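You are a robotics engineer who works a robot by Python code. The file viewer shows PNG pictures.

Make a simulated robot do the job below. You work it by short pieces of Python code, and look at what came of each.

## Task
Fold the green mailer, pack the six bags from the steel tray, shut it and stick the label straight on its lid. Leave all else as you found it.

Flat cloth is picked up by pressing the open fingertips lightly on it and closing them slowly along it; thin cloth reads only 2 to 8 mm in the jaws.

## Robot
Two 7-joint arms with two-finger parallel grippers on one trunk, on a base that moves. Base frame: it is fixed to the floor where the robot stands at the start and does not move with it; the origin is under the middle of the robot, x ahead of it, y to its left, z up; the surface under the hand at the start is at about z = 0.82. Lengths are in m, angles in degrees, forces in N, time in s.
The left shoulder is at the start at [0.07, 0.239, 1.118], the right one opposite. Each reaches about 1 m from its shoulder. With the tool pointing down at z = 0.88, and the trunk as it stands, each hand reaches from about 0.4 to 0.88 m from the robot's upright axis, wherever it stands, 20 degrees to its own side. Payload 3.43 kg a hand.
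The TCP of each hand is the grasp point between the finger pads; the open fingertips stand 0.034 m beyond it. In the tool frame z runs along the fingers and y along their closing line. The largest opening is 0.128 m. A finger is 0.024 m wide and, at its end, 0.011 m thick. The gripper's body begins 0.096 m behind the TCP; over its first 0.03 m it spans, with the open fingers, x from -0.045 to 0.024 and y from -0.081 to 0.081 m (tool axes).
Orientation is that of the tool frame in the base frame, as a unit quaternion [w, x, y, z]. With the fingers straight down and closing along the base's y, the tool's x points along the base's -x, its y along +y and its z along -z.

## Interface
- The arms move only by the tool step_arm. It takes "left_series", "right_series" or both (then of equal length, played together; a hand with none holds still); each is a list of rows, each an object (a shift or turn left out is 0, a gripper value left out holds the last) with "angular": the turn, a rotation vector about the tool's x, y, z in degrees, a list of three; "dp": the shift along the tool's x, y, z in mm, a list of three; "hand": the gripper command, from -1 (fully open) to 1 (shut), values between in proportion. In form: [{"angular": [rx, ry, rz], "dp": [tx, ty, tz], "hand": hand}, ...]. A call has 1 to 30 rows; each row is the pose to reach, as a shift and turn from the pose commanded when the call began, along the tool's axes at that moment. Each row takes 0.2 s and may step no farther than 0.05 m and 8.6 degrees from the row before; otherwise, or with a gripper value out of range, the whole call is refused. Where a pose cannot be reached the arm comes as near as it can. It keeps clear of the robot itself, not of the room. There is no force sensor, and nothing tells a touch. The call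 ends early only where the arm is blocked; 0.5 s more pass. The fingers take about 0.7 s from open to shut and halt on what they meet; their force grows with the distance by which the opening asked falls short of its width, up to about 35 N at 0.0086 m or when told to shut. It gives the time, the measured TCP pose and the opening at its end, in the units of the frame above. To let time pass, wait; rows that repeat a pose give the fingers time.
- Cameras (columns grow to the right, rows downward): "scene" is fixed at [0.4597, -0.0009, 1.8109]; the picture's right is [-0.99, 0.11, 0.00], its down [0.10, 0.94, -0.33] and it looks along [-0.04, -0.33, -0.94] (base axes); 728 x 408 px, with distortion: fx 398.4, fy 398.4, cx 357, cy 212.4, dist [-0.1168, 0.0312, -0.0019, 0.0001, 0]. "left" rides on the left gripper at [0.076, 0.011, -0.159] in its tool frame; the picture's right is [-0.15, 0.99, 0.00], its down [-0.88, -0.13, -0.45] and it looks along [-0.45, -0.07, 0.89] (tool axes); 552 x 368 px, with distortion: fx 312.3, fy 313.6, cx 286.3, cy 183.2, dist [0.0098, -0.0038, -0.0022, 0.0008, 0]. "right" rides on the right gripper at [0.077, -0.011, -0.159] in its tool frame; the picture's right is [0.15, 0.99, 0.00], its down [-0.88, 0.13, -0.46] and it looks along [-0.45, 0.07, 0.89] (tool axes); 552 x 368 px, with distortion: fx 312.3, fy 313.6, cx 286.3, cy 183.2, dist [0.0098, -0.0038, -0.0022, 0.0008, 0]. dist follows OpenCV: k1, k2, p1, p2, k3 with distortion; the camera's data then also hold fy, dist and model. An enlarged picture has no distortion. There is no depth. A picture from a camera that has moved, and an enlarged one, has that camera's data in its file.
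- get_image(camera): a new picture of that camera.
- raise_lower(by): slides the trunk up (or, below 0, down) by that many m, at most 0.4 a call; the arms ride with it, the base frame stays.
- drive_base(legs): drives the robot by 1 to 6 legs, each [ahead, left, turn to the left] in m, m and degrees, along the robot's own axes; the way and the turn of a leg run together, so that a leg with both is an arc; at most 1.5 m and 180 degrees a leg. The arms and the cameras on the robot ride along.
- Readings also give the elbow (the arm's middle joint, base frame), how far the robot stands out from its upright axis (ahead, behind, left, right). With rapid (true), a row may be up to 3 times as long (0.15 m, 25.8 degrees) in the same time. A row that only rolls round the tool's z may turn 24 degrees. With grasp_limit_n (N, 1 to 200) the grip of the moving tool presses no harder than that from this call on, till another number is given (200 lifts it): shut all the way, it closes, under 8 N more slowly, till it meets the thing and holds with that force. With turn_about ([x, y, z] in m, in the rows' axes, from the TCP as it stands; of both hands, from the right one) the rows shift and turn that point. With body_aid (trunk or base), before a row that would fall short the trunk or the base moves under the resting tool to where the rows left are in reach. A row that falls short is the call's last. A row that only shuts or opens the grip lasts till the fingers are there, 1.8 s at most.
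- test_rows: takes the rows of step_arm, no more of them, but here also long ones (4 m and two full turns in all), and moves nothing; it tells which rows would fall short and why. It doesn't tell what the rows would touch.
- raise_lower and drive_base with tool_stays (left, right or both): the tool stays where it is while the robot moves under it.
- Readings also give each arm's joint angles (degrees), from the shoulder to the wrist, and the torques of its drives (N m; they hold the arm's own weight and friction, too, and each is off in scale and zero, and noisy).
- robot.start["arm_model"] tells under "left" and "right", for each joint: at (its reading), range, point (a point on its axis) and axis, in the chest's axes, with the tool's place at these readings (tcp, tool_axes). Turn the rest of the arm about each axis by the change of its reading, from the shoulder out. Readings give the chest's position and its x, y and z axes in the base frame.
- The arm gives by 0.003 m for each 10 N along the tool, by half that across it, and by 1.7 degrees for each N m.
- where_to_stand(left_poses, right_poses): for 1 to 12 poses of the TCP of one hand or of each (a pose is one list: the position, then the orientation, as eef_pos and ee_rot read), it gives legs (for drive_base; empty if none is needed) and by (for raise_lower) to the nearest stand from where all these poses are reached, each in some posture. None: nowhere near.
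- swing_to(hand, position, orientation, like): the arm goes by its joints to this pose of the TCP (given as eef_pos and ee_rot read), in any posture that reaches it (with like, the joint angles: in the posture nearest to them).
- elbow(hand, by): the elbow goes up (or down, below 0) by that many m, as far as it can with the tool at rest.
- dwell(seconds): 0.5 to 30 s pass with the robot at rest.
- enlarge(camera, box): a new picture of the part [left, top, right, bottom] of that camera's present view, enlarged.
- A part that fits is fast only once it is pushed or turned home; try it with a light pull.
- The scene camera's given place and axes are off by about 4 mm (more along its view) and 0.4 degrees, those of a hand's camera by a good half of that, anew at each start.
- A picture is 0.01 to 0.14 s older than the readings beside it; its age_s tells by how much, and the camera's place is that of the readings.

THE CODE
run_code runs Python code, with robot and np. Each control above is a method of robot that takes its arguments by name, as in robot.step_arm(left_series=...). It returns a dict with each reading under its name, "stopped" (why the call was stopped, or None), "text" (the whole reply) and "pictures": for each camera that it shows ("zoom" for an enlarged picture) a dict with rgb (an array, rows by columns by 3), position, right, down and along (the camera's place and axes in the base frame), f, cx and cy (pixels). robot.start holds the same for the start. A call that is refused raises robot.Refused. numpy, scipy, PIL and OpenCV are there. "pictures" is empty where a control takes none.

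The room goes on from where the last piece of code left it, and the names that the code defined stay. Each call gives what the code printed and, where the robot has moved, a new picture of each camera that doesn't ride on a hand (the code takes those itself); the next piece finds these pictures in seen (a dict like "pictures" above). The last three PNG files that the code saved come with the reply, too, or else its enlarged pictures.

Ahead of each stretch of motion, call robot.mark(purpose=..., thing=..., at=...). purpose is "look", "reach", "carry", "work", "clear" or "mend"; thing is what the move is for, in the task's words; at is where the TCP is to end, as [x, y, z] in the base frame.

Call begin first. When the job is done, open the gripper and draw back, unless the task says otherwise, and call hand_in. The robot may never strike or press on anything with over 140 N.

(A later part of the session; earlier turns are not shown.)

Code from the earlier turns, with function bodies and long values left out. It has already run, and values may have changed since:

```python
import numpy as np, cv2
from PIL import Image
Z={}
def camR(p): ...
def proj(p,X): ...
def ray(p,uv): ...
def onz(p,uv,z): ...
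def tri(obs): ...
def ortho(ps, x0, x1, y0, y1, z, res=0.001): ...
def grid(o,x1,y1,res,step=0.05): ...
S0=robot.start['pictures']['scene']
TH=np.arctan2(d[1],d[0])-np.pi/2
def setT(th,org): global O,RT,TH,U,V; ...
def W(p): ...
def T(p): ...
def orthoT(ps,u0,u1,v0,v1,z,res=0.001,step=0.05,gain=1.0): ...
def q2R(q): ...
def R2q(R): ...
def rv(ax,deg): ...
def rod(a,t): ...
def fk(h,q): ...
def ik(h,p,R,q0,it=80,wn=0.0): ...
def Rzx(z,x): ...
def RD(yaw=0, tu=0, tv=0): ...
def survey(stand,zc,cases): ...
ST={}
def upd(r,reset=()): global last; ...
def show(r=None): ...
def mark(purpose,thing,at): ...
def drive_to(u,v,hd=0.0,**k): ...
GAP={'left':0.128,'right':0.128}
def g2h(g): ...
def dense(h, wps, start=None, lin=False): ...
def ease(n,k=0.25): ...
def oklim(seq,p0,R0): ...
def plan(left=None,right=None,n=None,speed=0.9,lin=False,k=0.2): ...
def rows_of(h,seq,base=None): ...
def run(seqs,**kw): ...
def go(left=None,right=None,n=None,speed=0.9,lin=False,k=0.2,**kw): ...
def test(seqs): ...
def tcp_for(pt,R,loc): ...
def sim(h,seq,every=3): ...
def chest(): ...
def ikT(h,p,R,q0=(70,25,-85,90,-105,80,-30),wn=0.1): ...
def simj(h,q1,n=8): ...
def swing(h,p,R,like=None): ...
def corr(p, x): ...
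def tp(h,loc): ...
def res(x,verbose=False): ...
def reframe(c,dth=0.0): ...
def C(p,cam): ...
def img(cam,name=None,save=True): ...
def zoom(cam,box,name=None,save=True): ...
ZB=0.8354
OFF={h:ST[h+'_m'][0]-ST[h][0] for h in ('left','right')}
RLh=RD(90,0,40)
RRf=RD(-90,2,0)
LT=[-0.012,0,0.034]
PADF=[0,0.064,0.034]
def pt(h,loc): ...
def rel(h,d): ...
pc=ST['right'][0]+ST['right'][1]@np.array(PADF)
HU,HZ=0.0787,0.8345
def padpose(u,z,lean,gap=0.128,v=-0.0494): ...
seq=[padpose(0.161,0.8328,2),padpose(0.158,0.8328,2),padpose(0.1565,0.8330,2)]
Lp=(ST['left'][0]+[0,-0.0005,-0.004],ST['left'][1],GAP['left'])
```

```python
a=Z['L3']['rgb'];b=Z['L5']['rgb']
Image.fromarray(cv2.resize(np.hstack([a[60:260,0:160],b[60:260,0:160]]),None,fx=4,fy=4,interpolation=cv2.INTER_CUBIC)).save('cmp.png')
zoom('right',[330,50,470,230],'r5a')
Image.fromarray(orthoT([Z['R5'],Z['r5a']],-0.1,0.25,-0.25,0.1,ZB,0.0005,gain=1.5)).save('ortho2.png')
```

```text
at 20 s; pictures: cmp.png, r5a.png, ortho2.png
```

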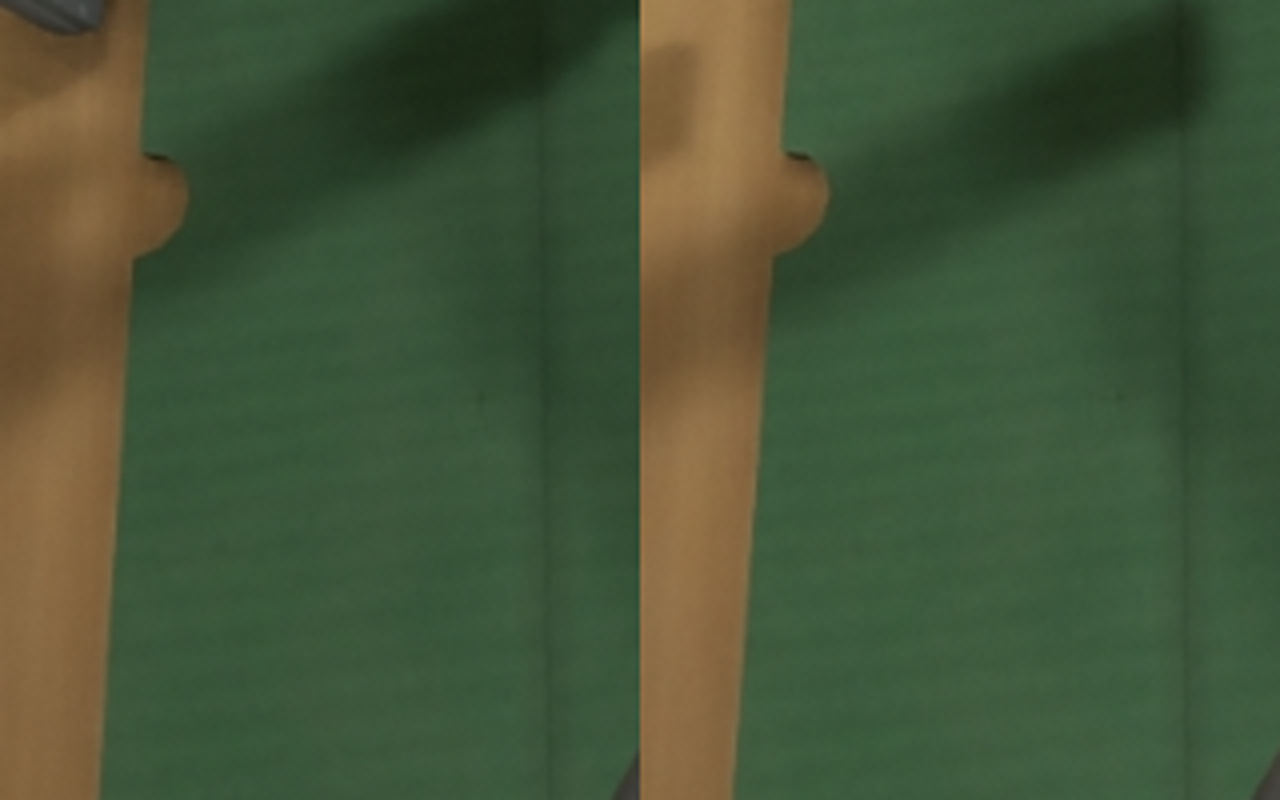

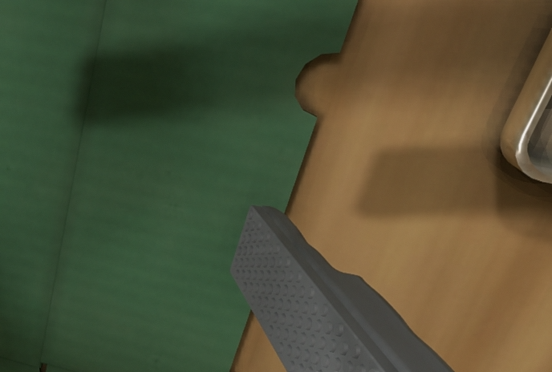

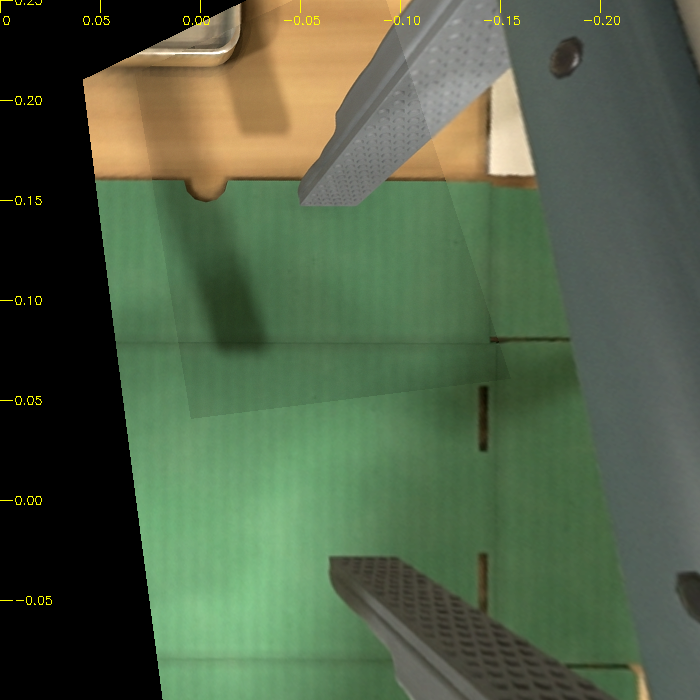

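```python
mark('mend','front wall of the green mailer',padpose(0.156,0.832,1.5)[0])
go(right=[padpose(0.165,0.850,5),padpose(0.1645,0.834,1.5)],n=6,k=0.4)
run({'right':[padpose(0.163,0.8315,1.5),padpose(0.159,0.8315,1.5),padpose(0.155,0.8315,1.5),padpose(0.153,0.8315,1.5)]})
show(); print(pt('right',PADF))
zoom('left',[0,10,96,90],'l6a'); zoom('right',[330,110,450,190],'r6a')
```

```text
left T [-0.0311  0.0857  0.8686] err mm [-1.7  4.   9.4] rot err [-0.7  0.1 -0.5] gap 0.0551 q [54.6, 46.2, -77.7, 110.8, -94.6, 50.6, -36.3] tau [11.69, 8.98, 3.12, -5.24, -1.34, 0.13, 0.31] elb [-0.21  0.52  1.09]
right T [ 0.0936 -0.0501  0.8682] err mm [ 4.2 -1.   1.2] rot err [ 0.1 -0.7 -0.4] gap 0.128 q [77.9, 17.2, -96.4, 82.2, -99.7, 78.8, -23.4] tau [23.5, -2.11, 2.77, 6.51, 2.57, 0.58, -0.32] elb [-0.07 -0.34  1.18]
t 23.0 stopped None base [-0.1159, -0.2457, -21.8] chest [-0.54   0.     1.269]
[ 0.1571 -0.0505  0.8334]
at 23 s; pictures: scene, l6a.png, r6a.png
```

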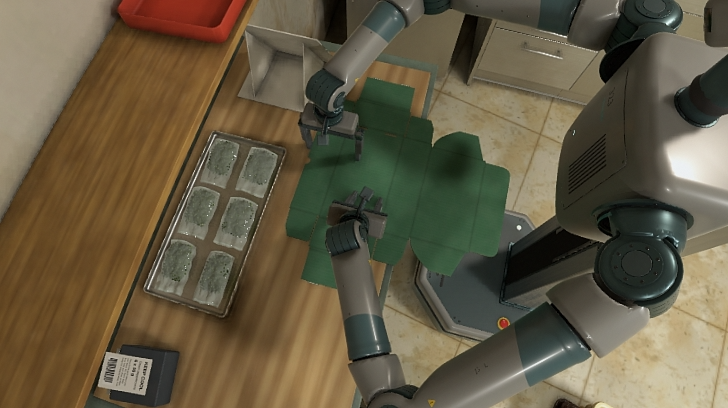

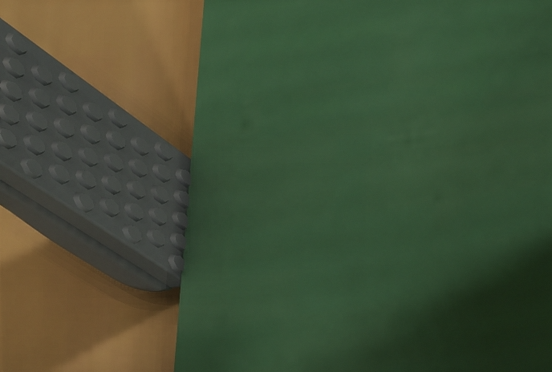

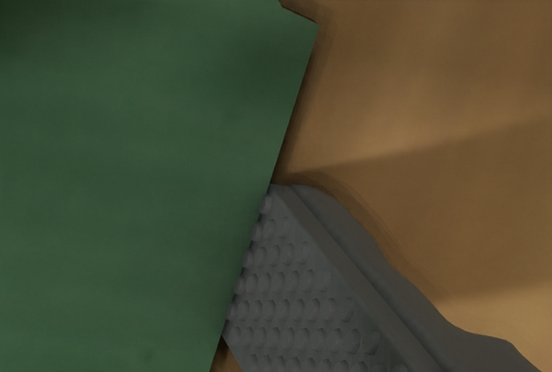

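```python
seq=[]
for th in (1,2,3.5,5.5,8,11,14,17,20):
    r_=0.0743-0.001*th/20; t=np.radians(th); seq.append(padpose(HU+r_*np.cos(t),0.8320+r_*np.sin(t),1.5+6*th/20))
mark('work','front wall of the green mailer',seq[-1][0])
run({'right':seq}); show(); print(pt('right',PADF))
img('left','L7'); zoom('right',[330,110,450,190],'r7a')
```

```text
left T [-0.0317  0.0836  0.8686] err mm [-2.2  2.   9.4] rot err [-0.8  0.1 -0.6] gap 0.0546 q [54.6, 46.1, -77.6, 110.7, -94.5, 50.5, -36.6] tau [11.82, 9.73, 3.61, -5.41, -1.43, 0.32, 0.45] elb [-0.21  0.52  1.09]
right T [ 0.0878 -0.0501  0.899 ] err mm [-0.2 -1.1  0.1] rot err [-0.   0.  -0.1] gap 0.128 q [79.6, 16.0, -94.1, 78.0, -91.7, 84.5, -28.1] tau [29.45, 1.03, 5.18, 2.25, -0.04, -0.09, -0.22] elb [-0.06 -0.33  1.19]
t 25.3 stopped None base [-0.1162, -0.2455, -21.8] chest [-0.542 -0.001  1.268]
[ 0.1468 -0.0502  0.8569]
at 25 s; pictures: scene, L7.png, r7a.png
```

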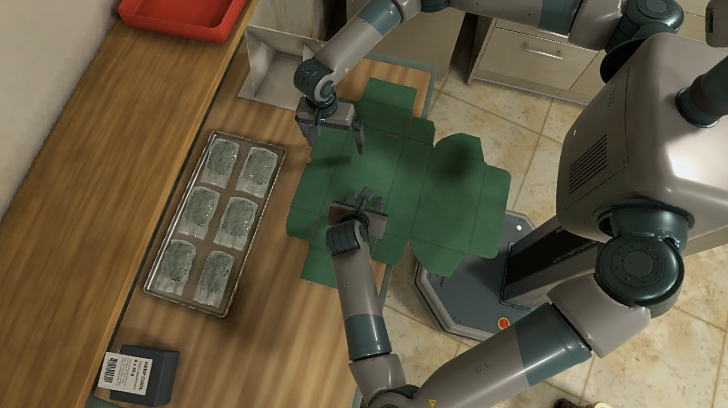

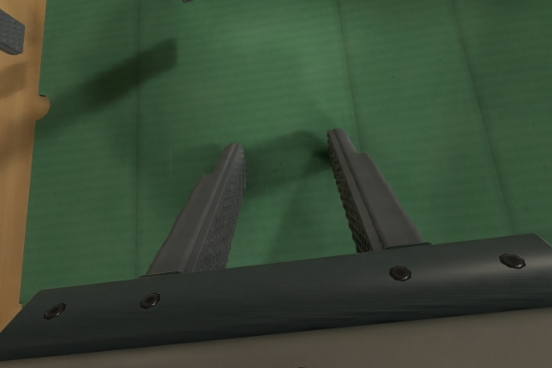

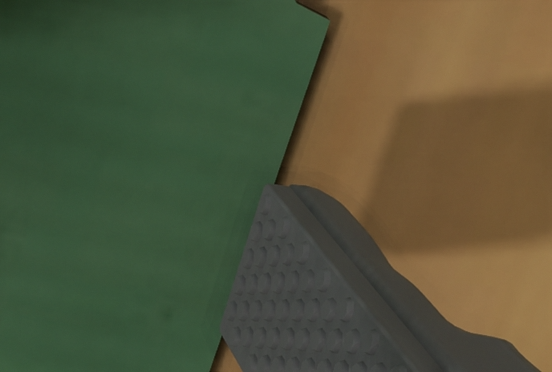

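```python
def scene_tiles(box=(280,60,520,300),w=120):
    out=[]; h=int(w*0.56)
    for cx in range(box[0],box[2],w-16):
        for cy in range(box[1],box[3],h-10):
            out.append(zoom('scene',[cx,cy,min(cx+w,727),min(cy+h,407)],save=False))
    return out
def top(u0=-0.42,u1=0.23,v0=-0.35,v1=0.35,z=None,res=0.0005,name='ortho.png',gain=1.5):
    z=z or ZB; uv=proj(C(S0,'scene'),W([[a,b,z] for a in (u0,u1) for b in (v0,v1)])); lo=np.maximum(uv.min(0),0).astype(int); hi=np.minimum(uv.max(0),[700,380]).astype(int)
    ts=scene_tiles((lo[0],lo[1],hi[0],hi[1]),w=150); o=orthoT(ts,u0,u1,v0,v1,z,res,gain=gain); Image.fromarray(o).save(name); return ts
ts=top()
```

```text
at 25 s; pictures: ortho.png
```

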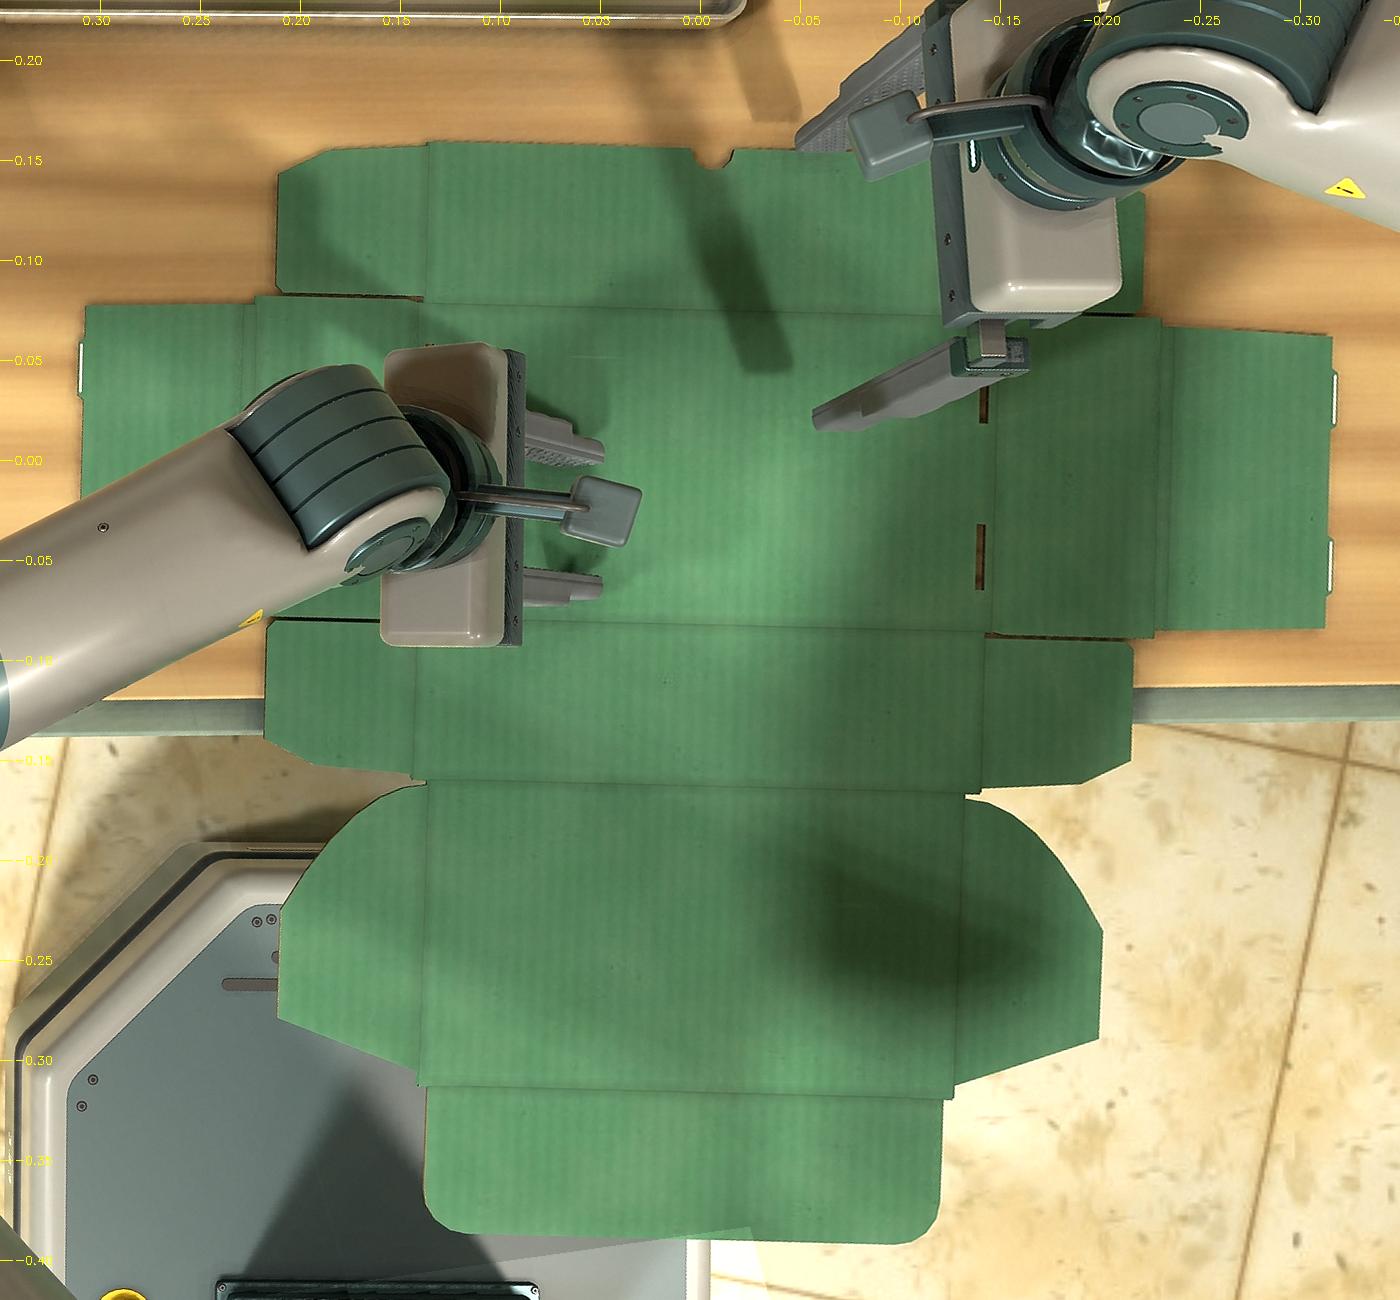

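```python
T0=(TH,O.copy())
reframe([-0.004,-0.002],-1.45)
OFF={'left':np.zeros(3),'right':np.zeros(3)}
RLh=RD(90,0,40)
def lt(u,v,z,gap,R=None):
    R=RLh if R is None else R; return (tcp_for([u,v,z],R,LT),R,gap)
mark('work','green mailer (tip its front up over the table edge)',lt(-0.152,0.045,0.829,0)[0])
go(left=[lt(-0.035,0.068,0.850,0.05),lt(-0.11,0.05,0.858,0.01),lt(-0.151,0.045,0.845,0.0),lt(-0.152,0.045,0.835,0.0)],
   right=[padpose(0.166,0.856,14,v=-0.055),padpose(0.170,0.838,20,v=-0.06)],n=9,k=0.3)
go(left=[lt(-0.152,0.045,0.829,0.0)],n=3)
show(); print(pt('right',PADF),pt('left',LT))
img('left','L8'); img('right','R8')
```

```text
left T [-0.1516  0.059   0.8629] err mm [0.4 1.4 0.1] rot err [-0.3 -0.2 -0.3] gap 0.0 q [47.6, 49.0, -80.7, 130.1, -115.7, 50.4, -16.3] tau [13.02, 11.29, 6.67, 2.14, 0.12, -0.69, 0.14] elb [-0.25  0.54  1.07]
right T [ 0.123  -0.0606  0.8921] err mm [ 1.5 -0.6  0.3] rot err [-0.2  0.1  0.2] gap 0.128 q [78.3, 9.8, -92.4, 55.6, -82.7, 93.4, -43.1] tau [31.27, -0.04, 3.67, 1.57, 0.04, 0.05, -0.22] elb [-0.05 -0.29  1.18]
t 29.4 stopped None base [-0.116, -0.2456, -21.8] chest [-0.536 -0.012  1.269]
[ 0.1714 -0.0606  0.8382] [-0.1516  0.0462  0.8292]
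at 29 s; pictures: scene, L8.png, R8.png
```

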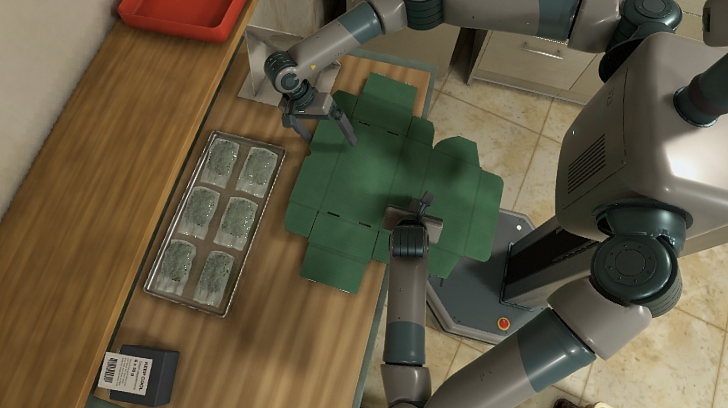

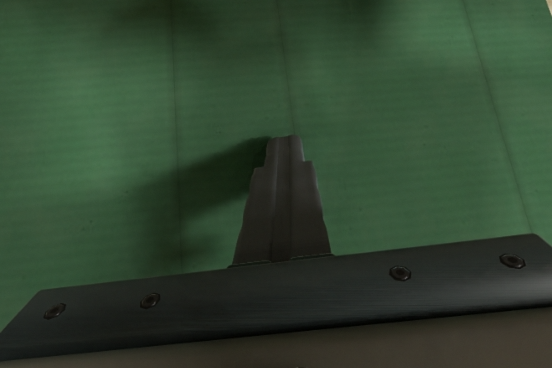

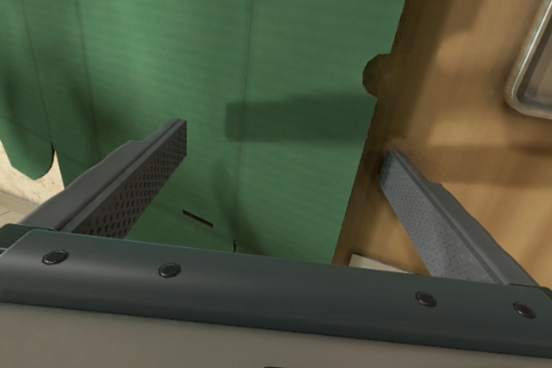

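```python
zoom('scene',[270,80,400,250],'s8'); zoom('right',[170,40,420,260],'r8')
```

```text
at 29 s; pictures: s8.png, r8.png
```

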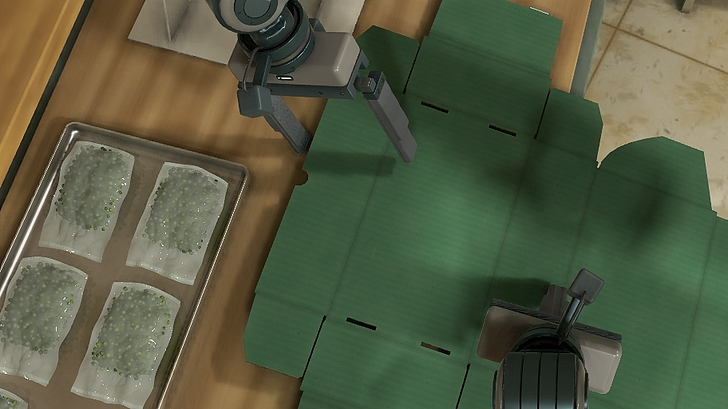

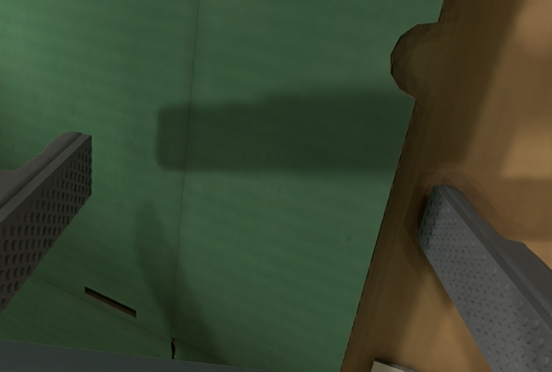

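```python
def t3(*obs):
    X,e=tri([(Z[k],(a,b)) for k,a,b in obs]); print(np.round(T(X),4),'h mm',round((X[2]-ZB)*1000,1),e); return T(X)
t3(('s8',308,178),('r8',391,64)); t3(('s8',422,103),('r8',136,314)); t3(('s8',447,111),('r8',85,289)); t3(('s8',302,170),('r8',416,97))
def onv(k,uv,v):
    p=Z[k]; o=T(p['position']); d=ray(p,[uv])[0]@RT; return o+d*(v-o[1])/d[1]
def onu(k,uv,u):
    p=Z[k]; o=T(p['position']); d=ray(p,[uv])[0]@RT; return o+d*(u-o[0])/d[0]
print(onv('s8',(308,178),0))
```

```text
[ 0.1485 -0.004   0.8688] h mm 33.4 [0.7 0.7]
[ 0.0566 -0.1421  0.854 ] h mm 18.6 [0.2 0.2]
[ 0.0258 -0.1403  0.8525] h mm 17.1 [0.9 0.9]
[ 0.1583 -0.0121  0.8678] h mm 32.4 [0.7 0.7]
[0.1453 0.     0.8786]
at 29 s; pictures: none, as the robot has not moved
```

```python
OFF['right']=np.array([0.001,0,0])
mark('reach','front wall of the green mailer',padpose(0.145,0.838,24,v=-0.06)[0])
go(right=[padpose(0.145,0.838,24,v=-0.06)],n=4,k=0.4)
mark('work','green mailer (hold its base down)',lt(-0.02,0.045,0.835,0.055)[0])
go(left=[lt(-0.147,0.045,0.846,0.0),lt(-0.08,0.045,0.866,0.04),lt(-0.022,0.045,0.858,0.055),lt(-0.02,0.044,0.826,0.055)],n=11,k=0.3)
show(); print(pt('right',PADF),pt('left',LT))
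img('left','L9'); img('right','R9')
```

```text
left T [-0.0208  0.0569  0.8683] err mm [-0.8  0.3  8.5] rot err [-0.8 -0.2 -0.3] gap 0.0557 q [55.7, 42.3, -78.4, 109.0, -95.8, 51.0, -34.9] tau [11.46, 8.78, 2.09, -4.77, -1.2, 1.41, 0.01] elb [-0.2   0.5   1.08]
right T [ 0.0994 -0.0606  0.8944] err mm [ 0.1 -0.6 -0.7] rot err [-0.3 -0.1  0.1] gap 0.128 q [77.6, 10.4, -92.1, 57.5, -80.4, 95.8, -41.5] tau [33.04, -1.28, 4.56, 2.89, 0.78, 0.49, -0.3] elb [-0.05 -0.29  1.18]
t 33.9 stopped None base [-0.116, -0.2456, -21.8] chest [-0.537 -0.013  1.269]
[ 0.1442 -0.0609  0.8374] [-0.0207  0.0438  0.8347]
at 34 s; pictures: scene, L9.png, R9.png
```

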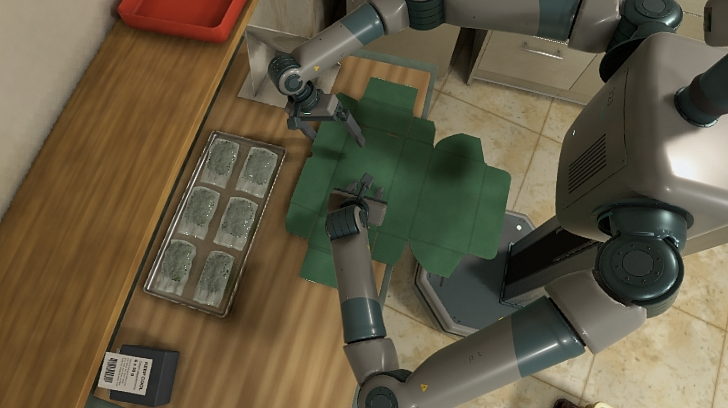

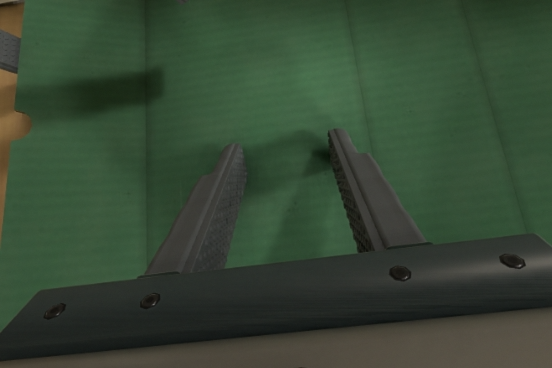

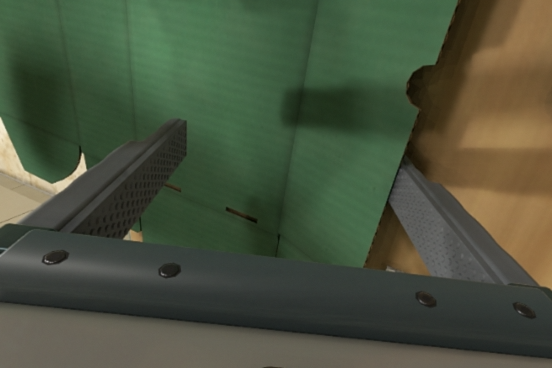

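```python
Image.fromarray(orthoT([Z['R9']],-0.1,0.25,-0.25,0.1,ZB,0.0005,gain=1.5)).save('ortho2.png')
HU,HZ=0.0775,0.8335
def fw(th,v=-0.06,extra=0.0):
    t=np.radians(th); ph=np.interp(th,[20,80,130],[24,10,0]); f=np.radians(ph)
    if th<=80: tip=np.array([HU+0.0795*np.cos(t),HZ+0.0795*np.sin(t)])-0.024*np.array([np.sin(f),np.cos(f)])
    else: tip=np.array([HU+0.0555*np.cos(t),HZ+0.0555*np.sin(t)])
    return padpose(tip[0]+extra,tip[1],ph,v=v)
seq=[fw(t) for t in (22,27,33,40,48,56,64,72,80,88,95,100)]
mark('work','front wall of the green mailer',seq[-1][0])
run({'right':seq}); show(); print(pt('right',PADF))
img('left','L10'); img('right','R10')
```

```text
left T [-0.0211  0.0567  0.8682] err mm [-1.1  0.   8.4] rot err [-0.6  0.  -0.6] gap 0.0551 q [55.7, 42.2, -78.5, 108.8, -95.4, 51.1, -35.4] tau [11.64, 9.34, 2.7, -5.24, -1.36, 1.12, 0.21] elb [-0.2   0.5   1.08]
right T [ 0.0076 -0.0613  0.9282] err mm [ 0.9 -1.3 -0.5] rot err [ 0.3 -0.4 -0. ] gap 0.128 q [81.4, 23.8, -94.5, 101.8, -93.9, 84.6, -10.5] tau [25.14, 0.83, 4.62, 4.12, 1.17, 0.15, -0.21] elb [-0.06 -0.38  1.21]
t 36.9 stopped None base [-0.116, -0.2456, -21.8] chest [-0.537 -0.013  1.269]
[ 0.068  -0.0611  0.8881]
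at 37 s; pictures: scene, ortho2.png, L10.png, R10.png
```

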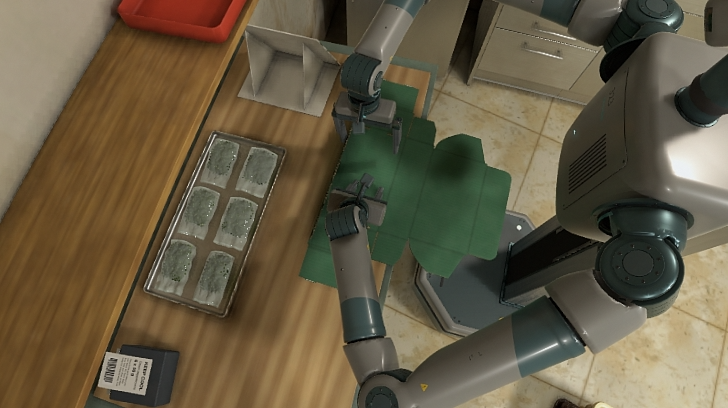

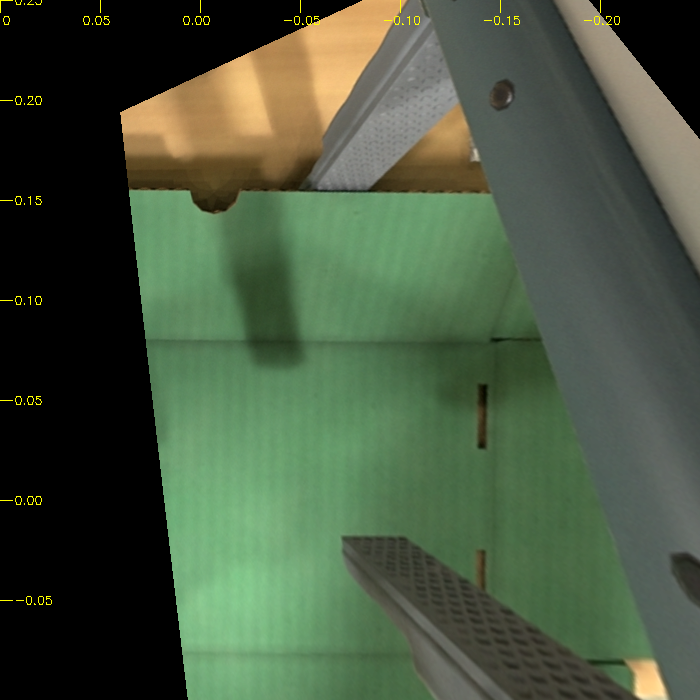

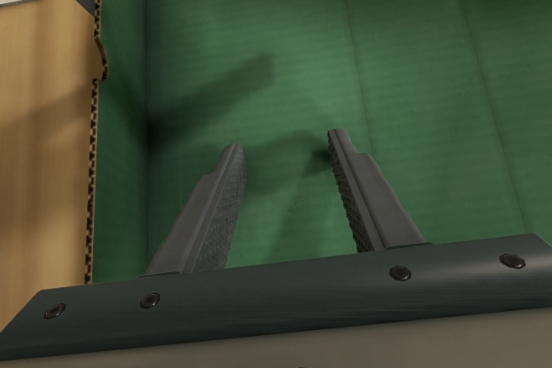

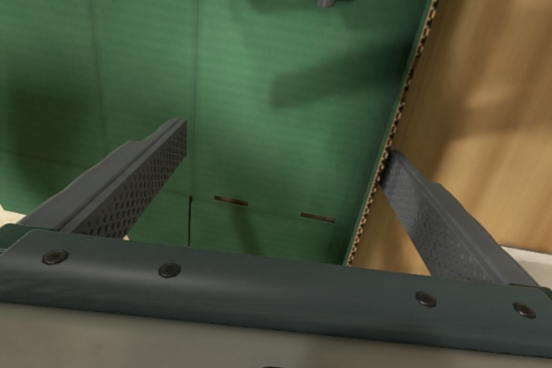

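```python
def wallang(k,uv,hu=0.0787,sg=1,r=0.081):
    p=Z[k]; o=T(p['position']); d=ray(p,[uv])[0]@RT; a=np.array([o[0]-hu,o[2]-0.8345]); b=d[[0,2]]
    A=b@b;B=2*a@b;Cc=a@a-r*r; t=(-B-np.sqrt(B*B-4*A*Cc))/(2*A); q=a+b*t; return np.degrees(np.arctan2(q[1],sg*q[0]))
print(wallang('L10',(92,200)),wallang('R10',(402,100)))
seq=[fw(t) for t in (94,84,72,60,52)]
run({'right':seq}); show()
img('left','L11'); img('right','R11')
```

```text
102.9246949230601 103.25936096088003
left T [-0.0211  0.0567  0.8683] err mm [-1.1  0.   8.5] rot err [-0.6 -0.  -0.6] gap 0.0551 q [55.8, 42.2, -78.5, 108.7, -95.4, 51.1, -35.4] tau [11.95, 9.42, 2.87, -4.64, -1.25, 1.12, 0.19] elb [-0.2   0.5   1.08]
right T [ 0.0651 -0.0611  0.9257] err mm [-1.8 -1.1  1.8] rot err [-0.3 -0.1 -0. ] gap 0.128 q [80.6, 17.6, -92.6, 78.5, -83.4, 90.7, -28.0] tau [29.96, 1.02, 4.98, 1.56, 0.03, -0.08, -0.29] elb [-0.05 -0.34  1.2 ]
t 39.1 stopped None base [-0.116, -0.2456, -21.8] chest [-0.538 -0.013  1.269]
at 39 s; pictures: scene, L11.png, R11.png
```

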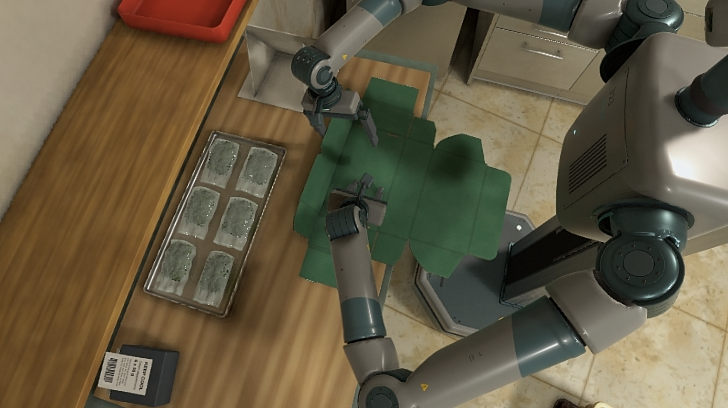

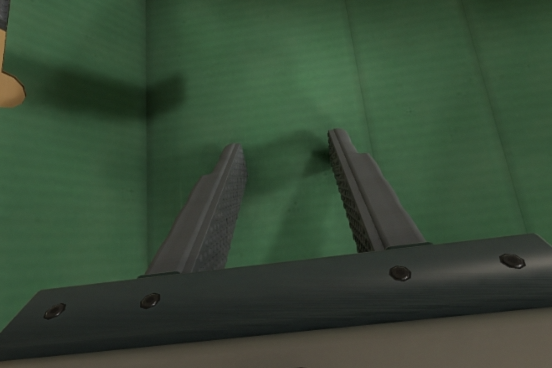

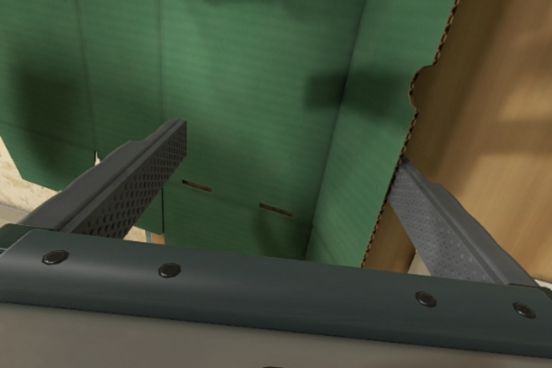

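```python
print(wallang('L11',(4,40)),wallang('R11',(392,180)),wallang('R11',(447,30)))
zoom('right',[350,120,450,220],'r11')
```

```text
56.83942997633708 57.75925739886013 56.17720912203951
at 39 s; pictures: r11.png
```

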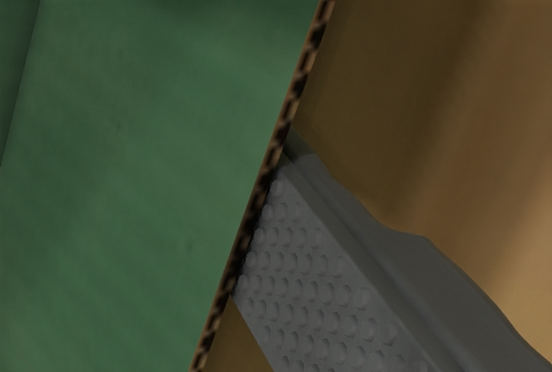

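```python
mark('work','green mailer (hold its base down)',lt(-0.052,0.045,0.835,0.036)[0])
go(left=[lt(-0.022,0.046,0.840,0.05),lt(-0.05,0.046,0.841,0.036),lt(-0.052,0.044,0.826,0.036)],right=[fw(40)],n=7,k=0.3)
show(); img('right','R12'); zoom('right',[350,120,450,220],'r12')
```

```text
left T [-0.0516  0.0588  0.869 ] err mm [0.4 2.1 9.2] rot err [-0.6 -0.1  0.2] gap 0.0362 q [54.0, 44.4, -78.8, 114.7, -100.6, 50.4, -29.7] tau [10.2, 7.36, 2.88, -2.5, -0.56, 0.86, 0.18] elb [-0.21  0.51  1.08]
right T [ 0.0812 -0.0593  0.9149] err mm [ 0.9  0.7 -0.3] rot err [-0.3  0.  -0.2] gap 0.128 q [79.7, 15.2, -92.5, 70.9, -81.7, 92.5, -33.1] tau [30.23, 0.07, 4.52, 1.65, 0.02, -0.03, -0.28] elb [-0.05 -0.32  1.19]
t 41.1 stopped None base [-0.116, -0.2455, -21.8] chest [-0.536 -0.012  1.269]
at 41 s; pictures: scene, R12.png, r12.png
```

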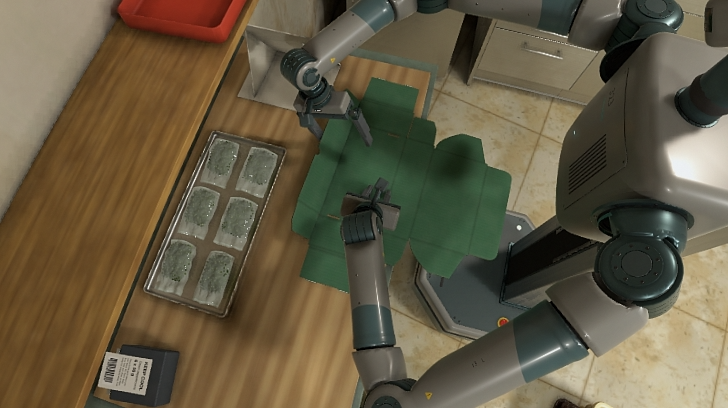

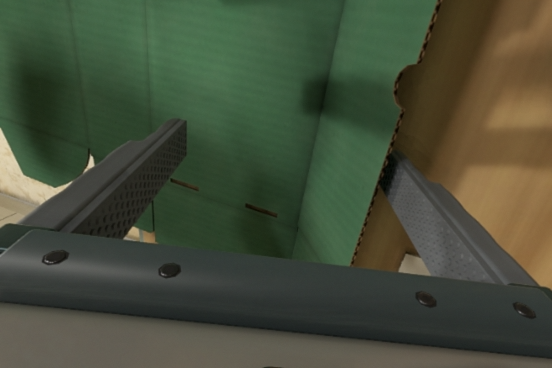

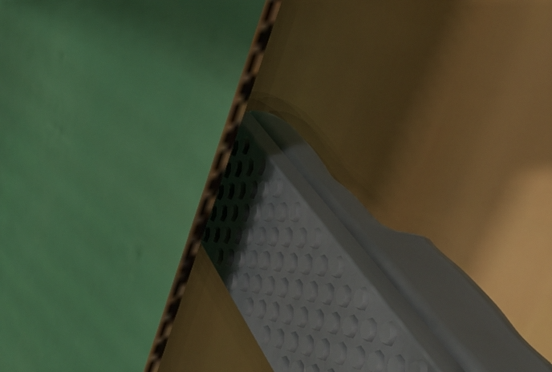

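```python
print(wallang('R12',(380,180)),wallang('R12',(429,30)))
def fw2(th,v=-0.06):
    if th<=100: return fw(th,v)
    t=np.radians(th); ph=np.interp(th,[20,80,130],[24,10,0]); g=np.interp(th,[100,135],[0.128,0.128])
    return padpose(HU+0.0555*np.cos(t),HZ+0.0555*np.sin(t)+np.interp(th,[100,140],[0,0.002]),ph+np.interp(th,[100,140],[0,6]),v=v)
seq=[fw2(t) for t in (50,62,76,90,102,114,124,133,139,141)]
mark('work','front wall of the green mailer',seq[-1][0])
run({'right':seq}); show(); img('left','L13'); img('right','R13')
```

```text
51.96822908431339 51.55325911764508
left T [-0.052   0.0585  0.8689] err mm [-0.   1.8  9.1] rot err [-0.6 -0.1 -0.2] gap 0.0364 q [54.1, 44.3, -78.8, 114.6, -100.2, 50.5, -30.2] tau [10.2, 7.81, 2.53, -2.3, -0.6, 0.97, 0.31] elb [-0.21  0.51  1.08]
right T [-0.0236 -0.0605  0.9152] err mm [ 3.1 -0.5  4.3] rot err [ 0.3 -1.1  0.2] gap 0.128 q [79.7, 24.7, -95.4, 107.5, -97.2, 83.6, -5.6] tau [21.64, 1.69, 1.99, 3.83, 1.28, 0.3, -0.14] elb [-0.07 -0.39  1.2 ]
t 43.4 stopped None base [-0.116, -0.2456, -21.8] chest [-0.537 -0.012  1.269]
at 44 s; pictures: scene, L13.png, R13.png
```

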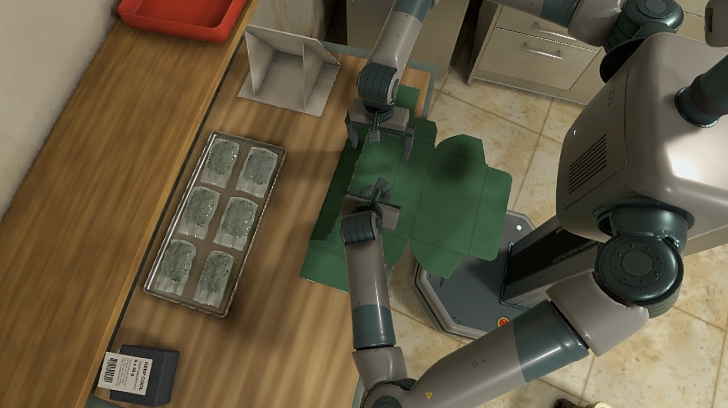

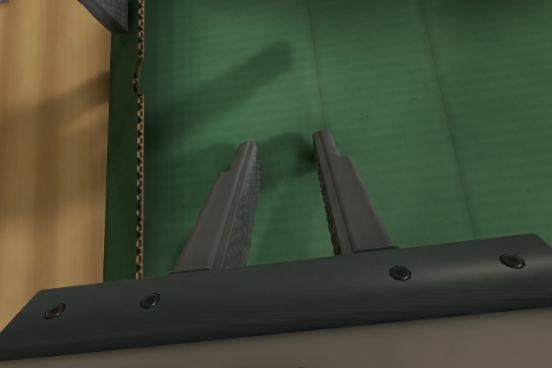

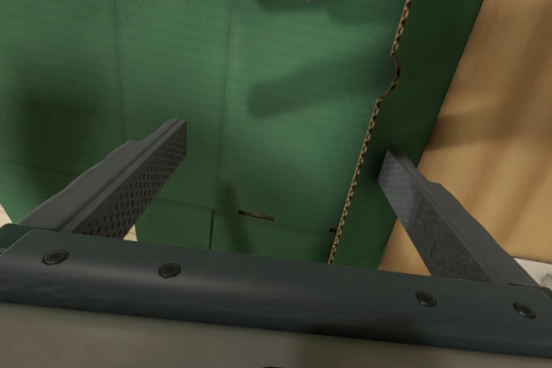

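```python
print(wallang('L13',(140,200)),wallang('R13',(352,190)))
seq=[fw2(t) for t in (136,126,114,102,88,74,64,60)]
run({'right':seq}); show(); img('left','L14'); img('right','R14')
```

```text
136.49667024839846 137.48676060085907
left T [-0.052   0.0584  0.8689] err mm [0.  1.7 9.1] rot err [-0.5 -0.2 -0.1] gap 0.0364 q [54.1, 44.4, -78.8, 114.6, -100.2, 50.5, -30.1] tau [10.71, 7.97, 2.57, -2.64, -0.57, 0.85, 0.24] elb [-0.21  0.51  1.08]
right T [ 0.0573 -0.0606  0.9273] err mm [ 0.4 -0.6 -0.9] rot err [ 0.1  0.1 -0.3] gap 0.128 q [80.5, 19.0, -92.2, 82.6, -84.9, 89.7, -25.3] tau [29.21, 0.46, 5.18, 1.61, 0.03, -0.02, -0.28] elb [-0.05 -0.35  1.2 ]
t 45.6 stopped None base [-0.116, -0.2456, -21.8] chest [-0.536 -0.012  1.269]
at 46 s; pictures: scene, L14.png, R14.png
```

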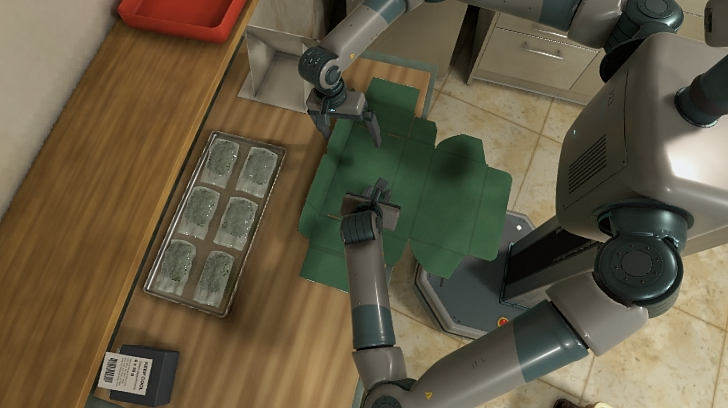

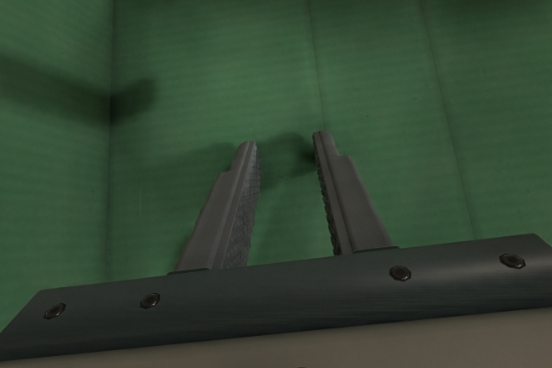

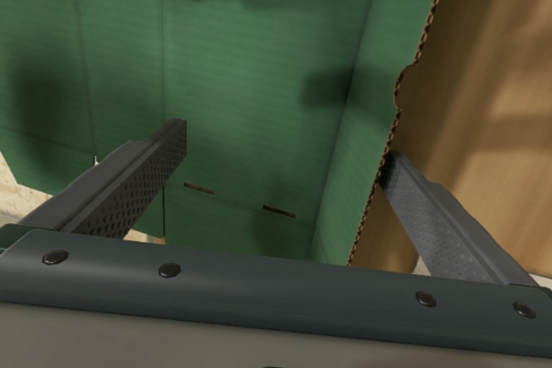

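```python
print(wallang('R14',(377,180)),wallang('R14',(427,30)))
zoom('right',[350,120,450,220],'r14'); zoom('scene',[280,80,440,300],'s14')
```

```text
69.7240013205564 68.6578884854988
at 46 s; pictures: r14.png, s14.png
```

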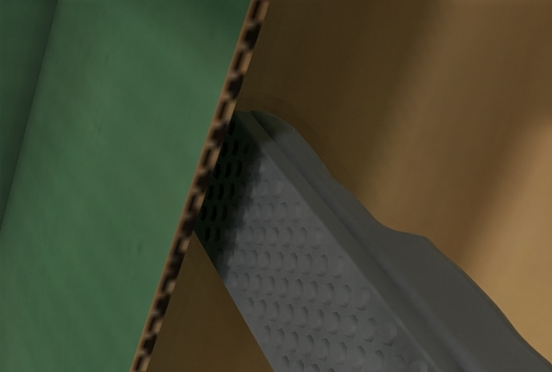

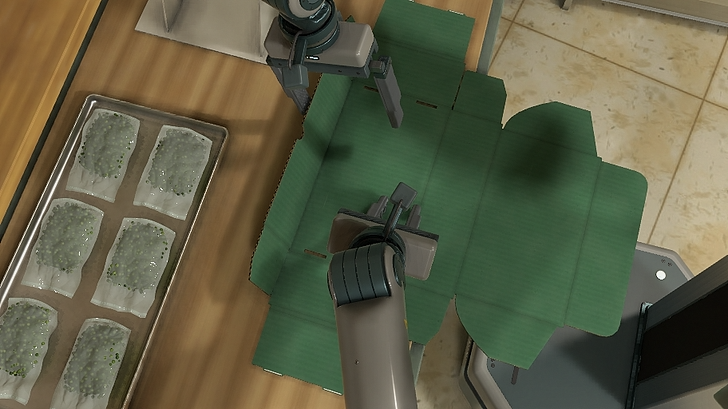

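```python
def fw3(th):
    if th<=140: return fw2(th)
    t=np.radians(th); return padpose(HU+0.0555*np.cos(t),HZ+0.0555*np.sin(t)+0.002,6,v=-0.06)
seq=[fw3(t) for t in (70,84,100,116,132,146,158,168,176,181,183)]
mark('work','front wall of the green mailer',seq[-1][0])
run({'right':seq}); show(); print(pt('right',PADF)); img('left','L15'); img('right','R15')
```

```text
left T [-0.0526  0.0581  0.8681] err mm [-0.6  1.4  8.3] rot err [-0.5 -0.3  0.1] gap 0.0364 q [54.0, 44.1, -78.8, 113.9, -99.9, 50.4, -30.6] tau [10.41, 8.4, 1.88, -0.89, -0.51, 1.05, 0.23] elb [-0.21  0.51  1.08]
right T [-0.0393 -0.0591  0.8887] err mm [-0.3  0.9 15.6] rot err [ 0.2 -4.2 -0.2] gap 0.1268 q [78.0, 24.5, -98.3, 110.1, -103.1, 81.3, -1.3] tau [11.68, 1.93, -4.56, -2.64, -0.72, -0.83, -0.42] elb [-0.07 -0.39  1.18]
t 48.2 stopped None base [-0.1162, -0.2456, -21.8] chest [-0.543 -0.013  1.27 ]
[ 0.0236 -0.0591  0.8527]
at 49 s; pictures: scene, L15.png, R15.png
```

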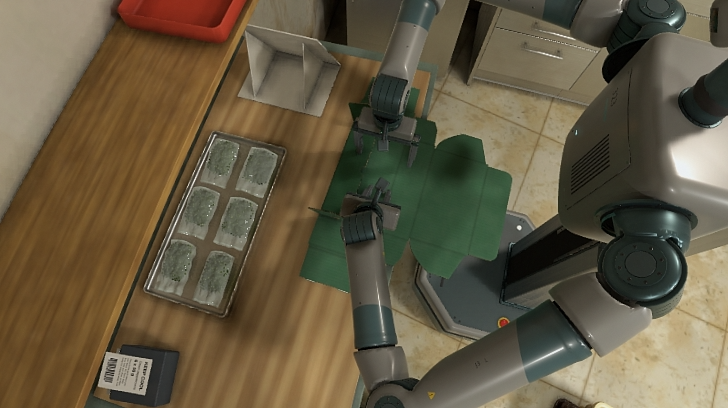

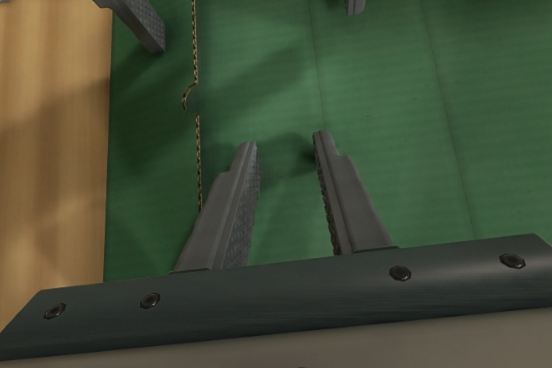

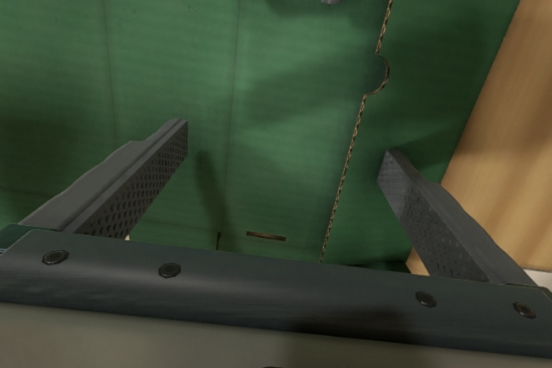

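```python
print(wallang('L15',(199,160)),wallang('R15',(338,190)))
zoom('scene',[290,170,400,260],'s15a'); zoom('scene',[320,70,440,170],'s15b')
```

```text
164.02448350469106 169.13503110555703
at 49 s; pictures: s15a.png, s15b.png
```

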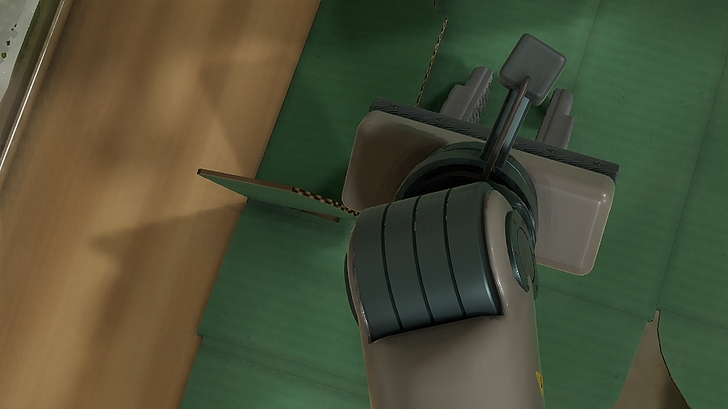

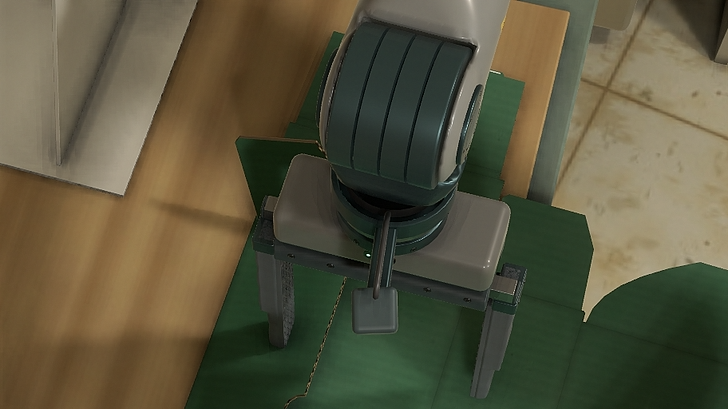

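```python
seq=[fw3(t) for t in (174,162,150,138,124,110,96,84,74,70)]
run({'right':seq}); show(); img('right','R16'); zoom('scene',[280,170,400,270],'s16a'); zoom('scene',[300,60,440,170],'s16b')
```

```text
left T [-0.0525  0.058   0.8681] err mm [-0.5  1.4  8.3] rot err [-0.5 -0.2 -0.1] gap 0.0364 q [54.0, 44.4, -78.9, 114.6, -100.4, 50.4, -30.0] tau [10.24, 7.83, 3.19, -1.88, -0.67, 0.87, 0.24] elb [-0.21  0.51  1.08]
right T [ 0.042  -0.0588  0.9319] err mm [-1.3  1.2  0.3] rot err [-0.2  0.1 -0.1] gap 0.128 q [81.3, 20.3, -93.0, 88.3, -86.5, 88.2, -21.0] tau [28.99, 0.3, 5.06, 1.82, -0.09, -0.14, -0.2] elb [-0.05 -0.36  1.21]
t 51.0 stopped None base [-0.1161, -0.2456, -21.8] chest [-0.538 -0.013  1.269]
at 51 s; pictures: scene, R16.png, s16a.png, s16b.png
```

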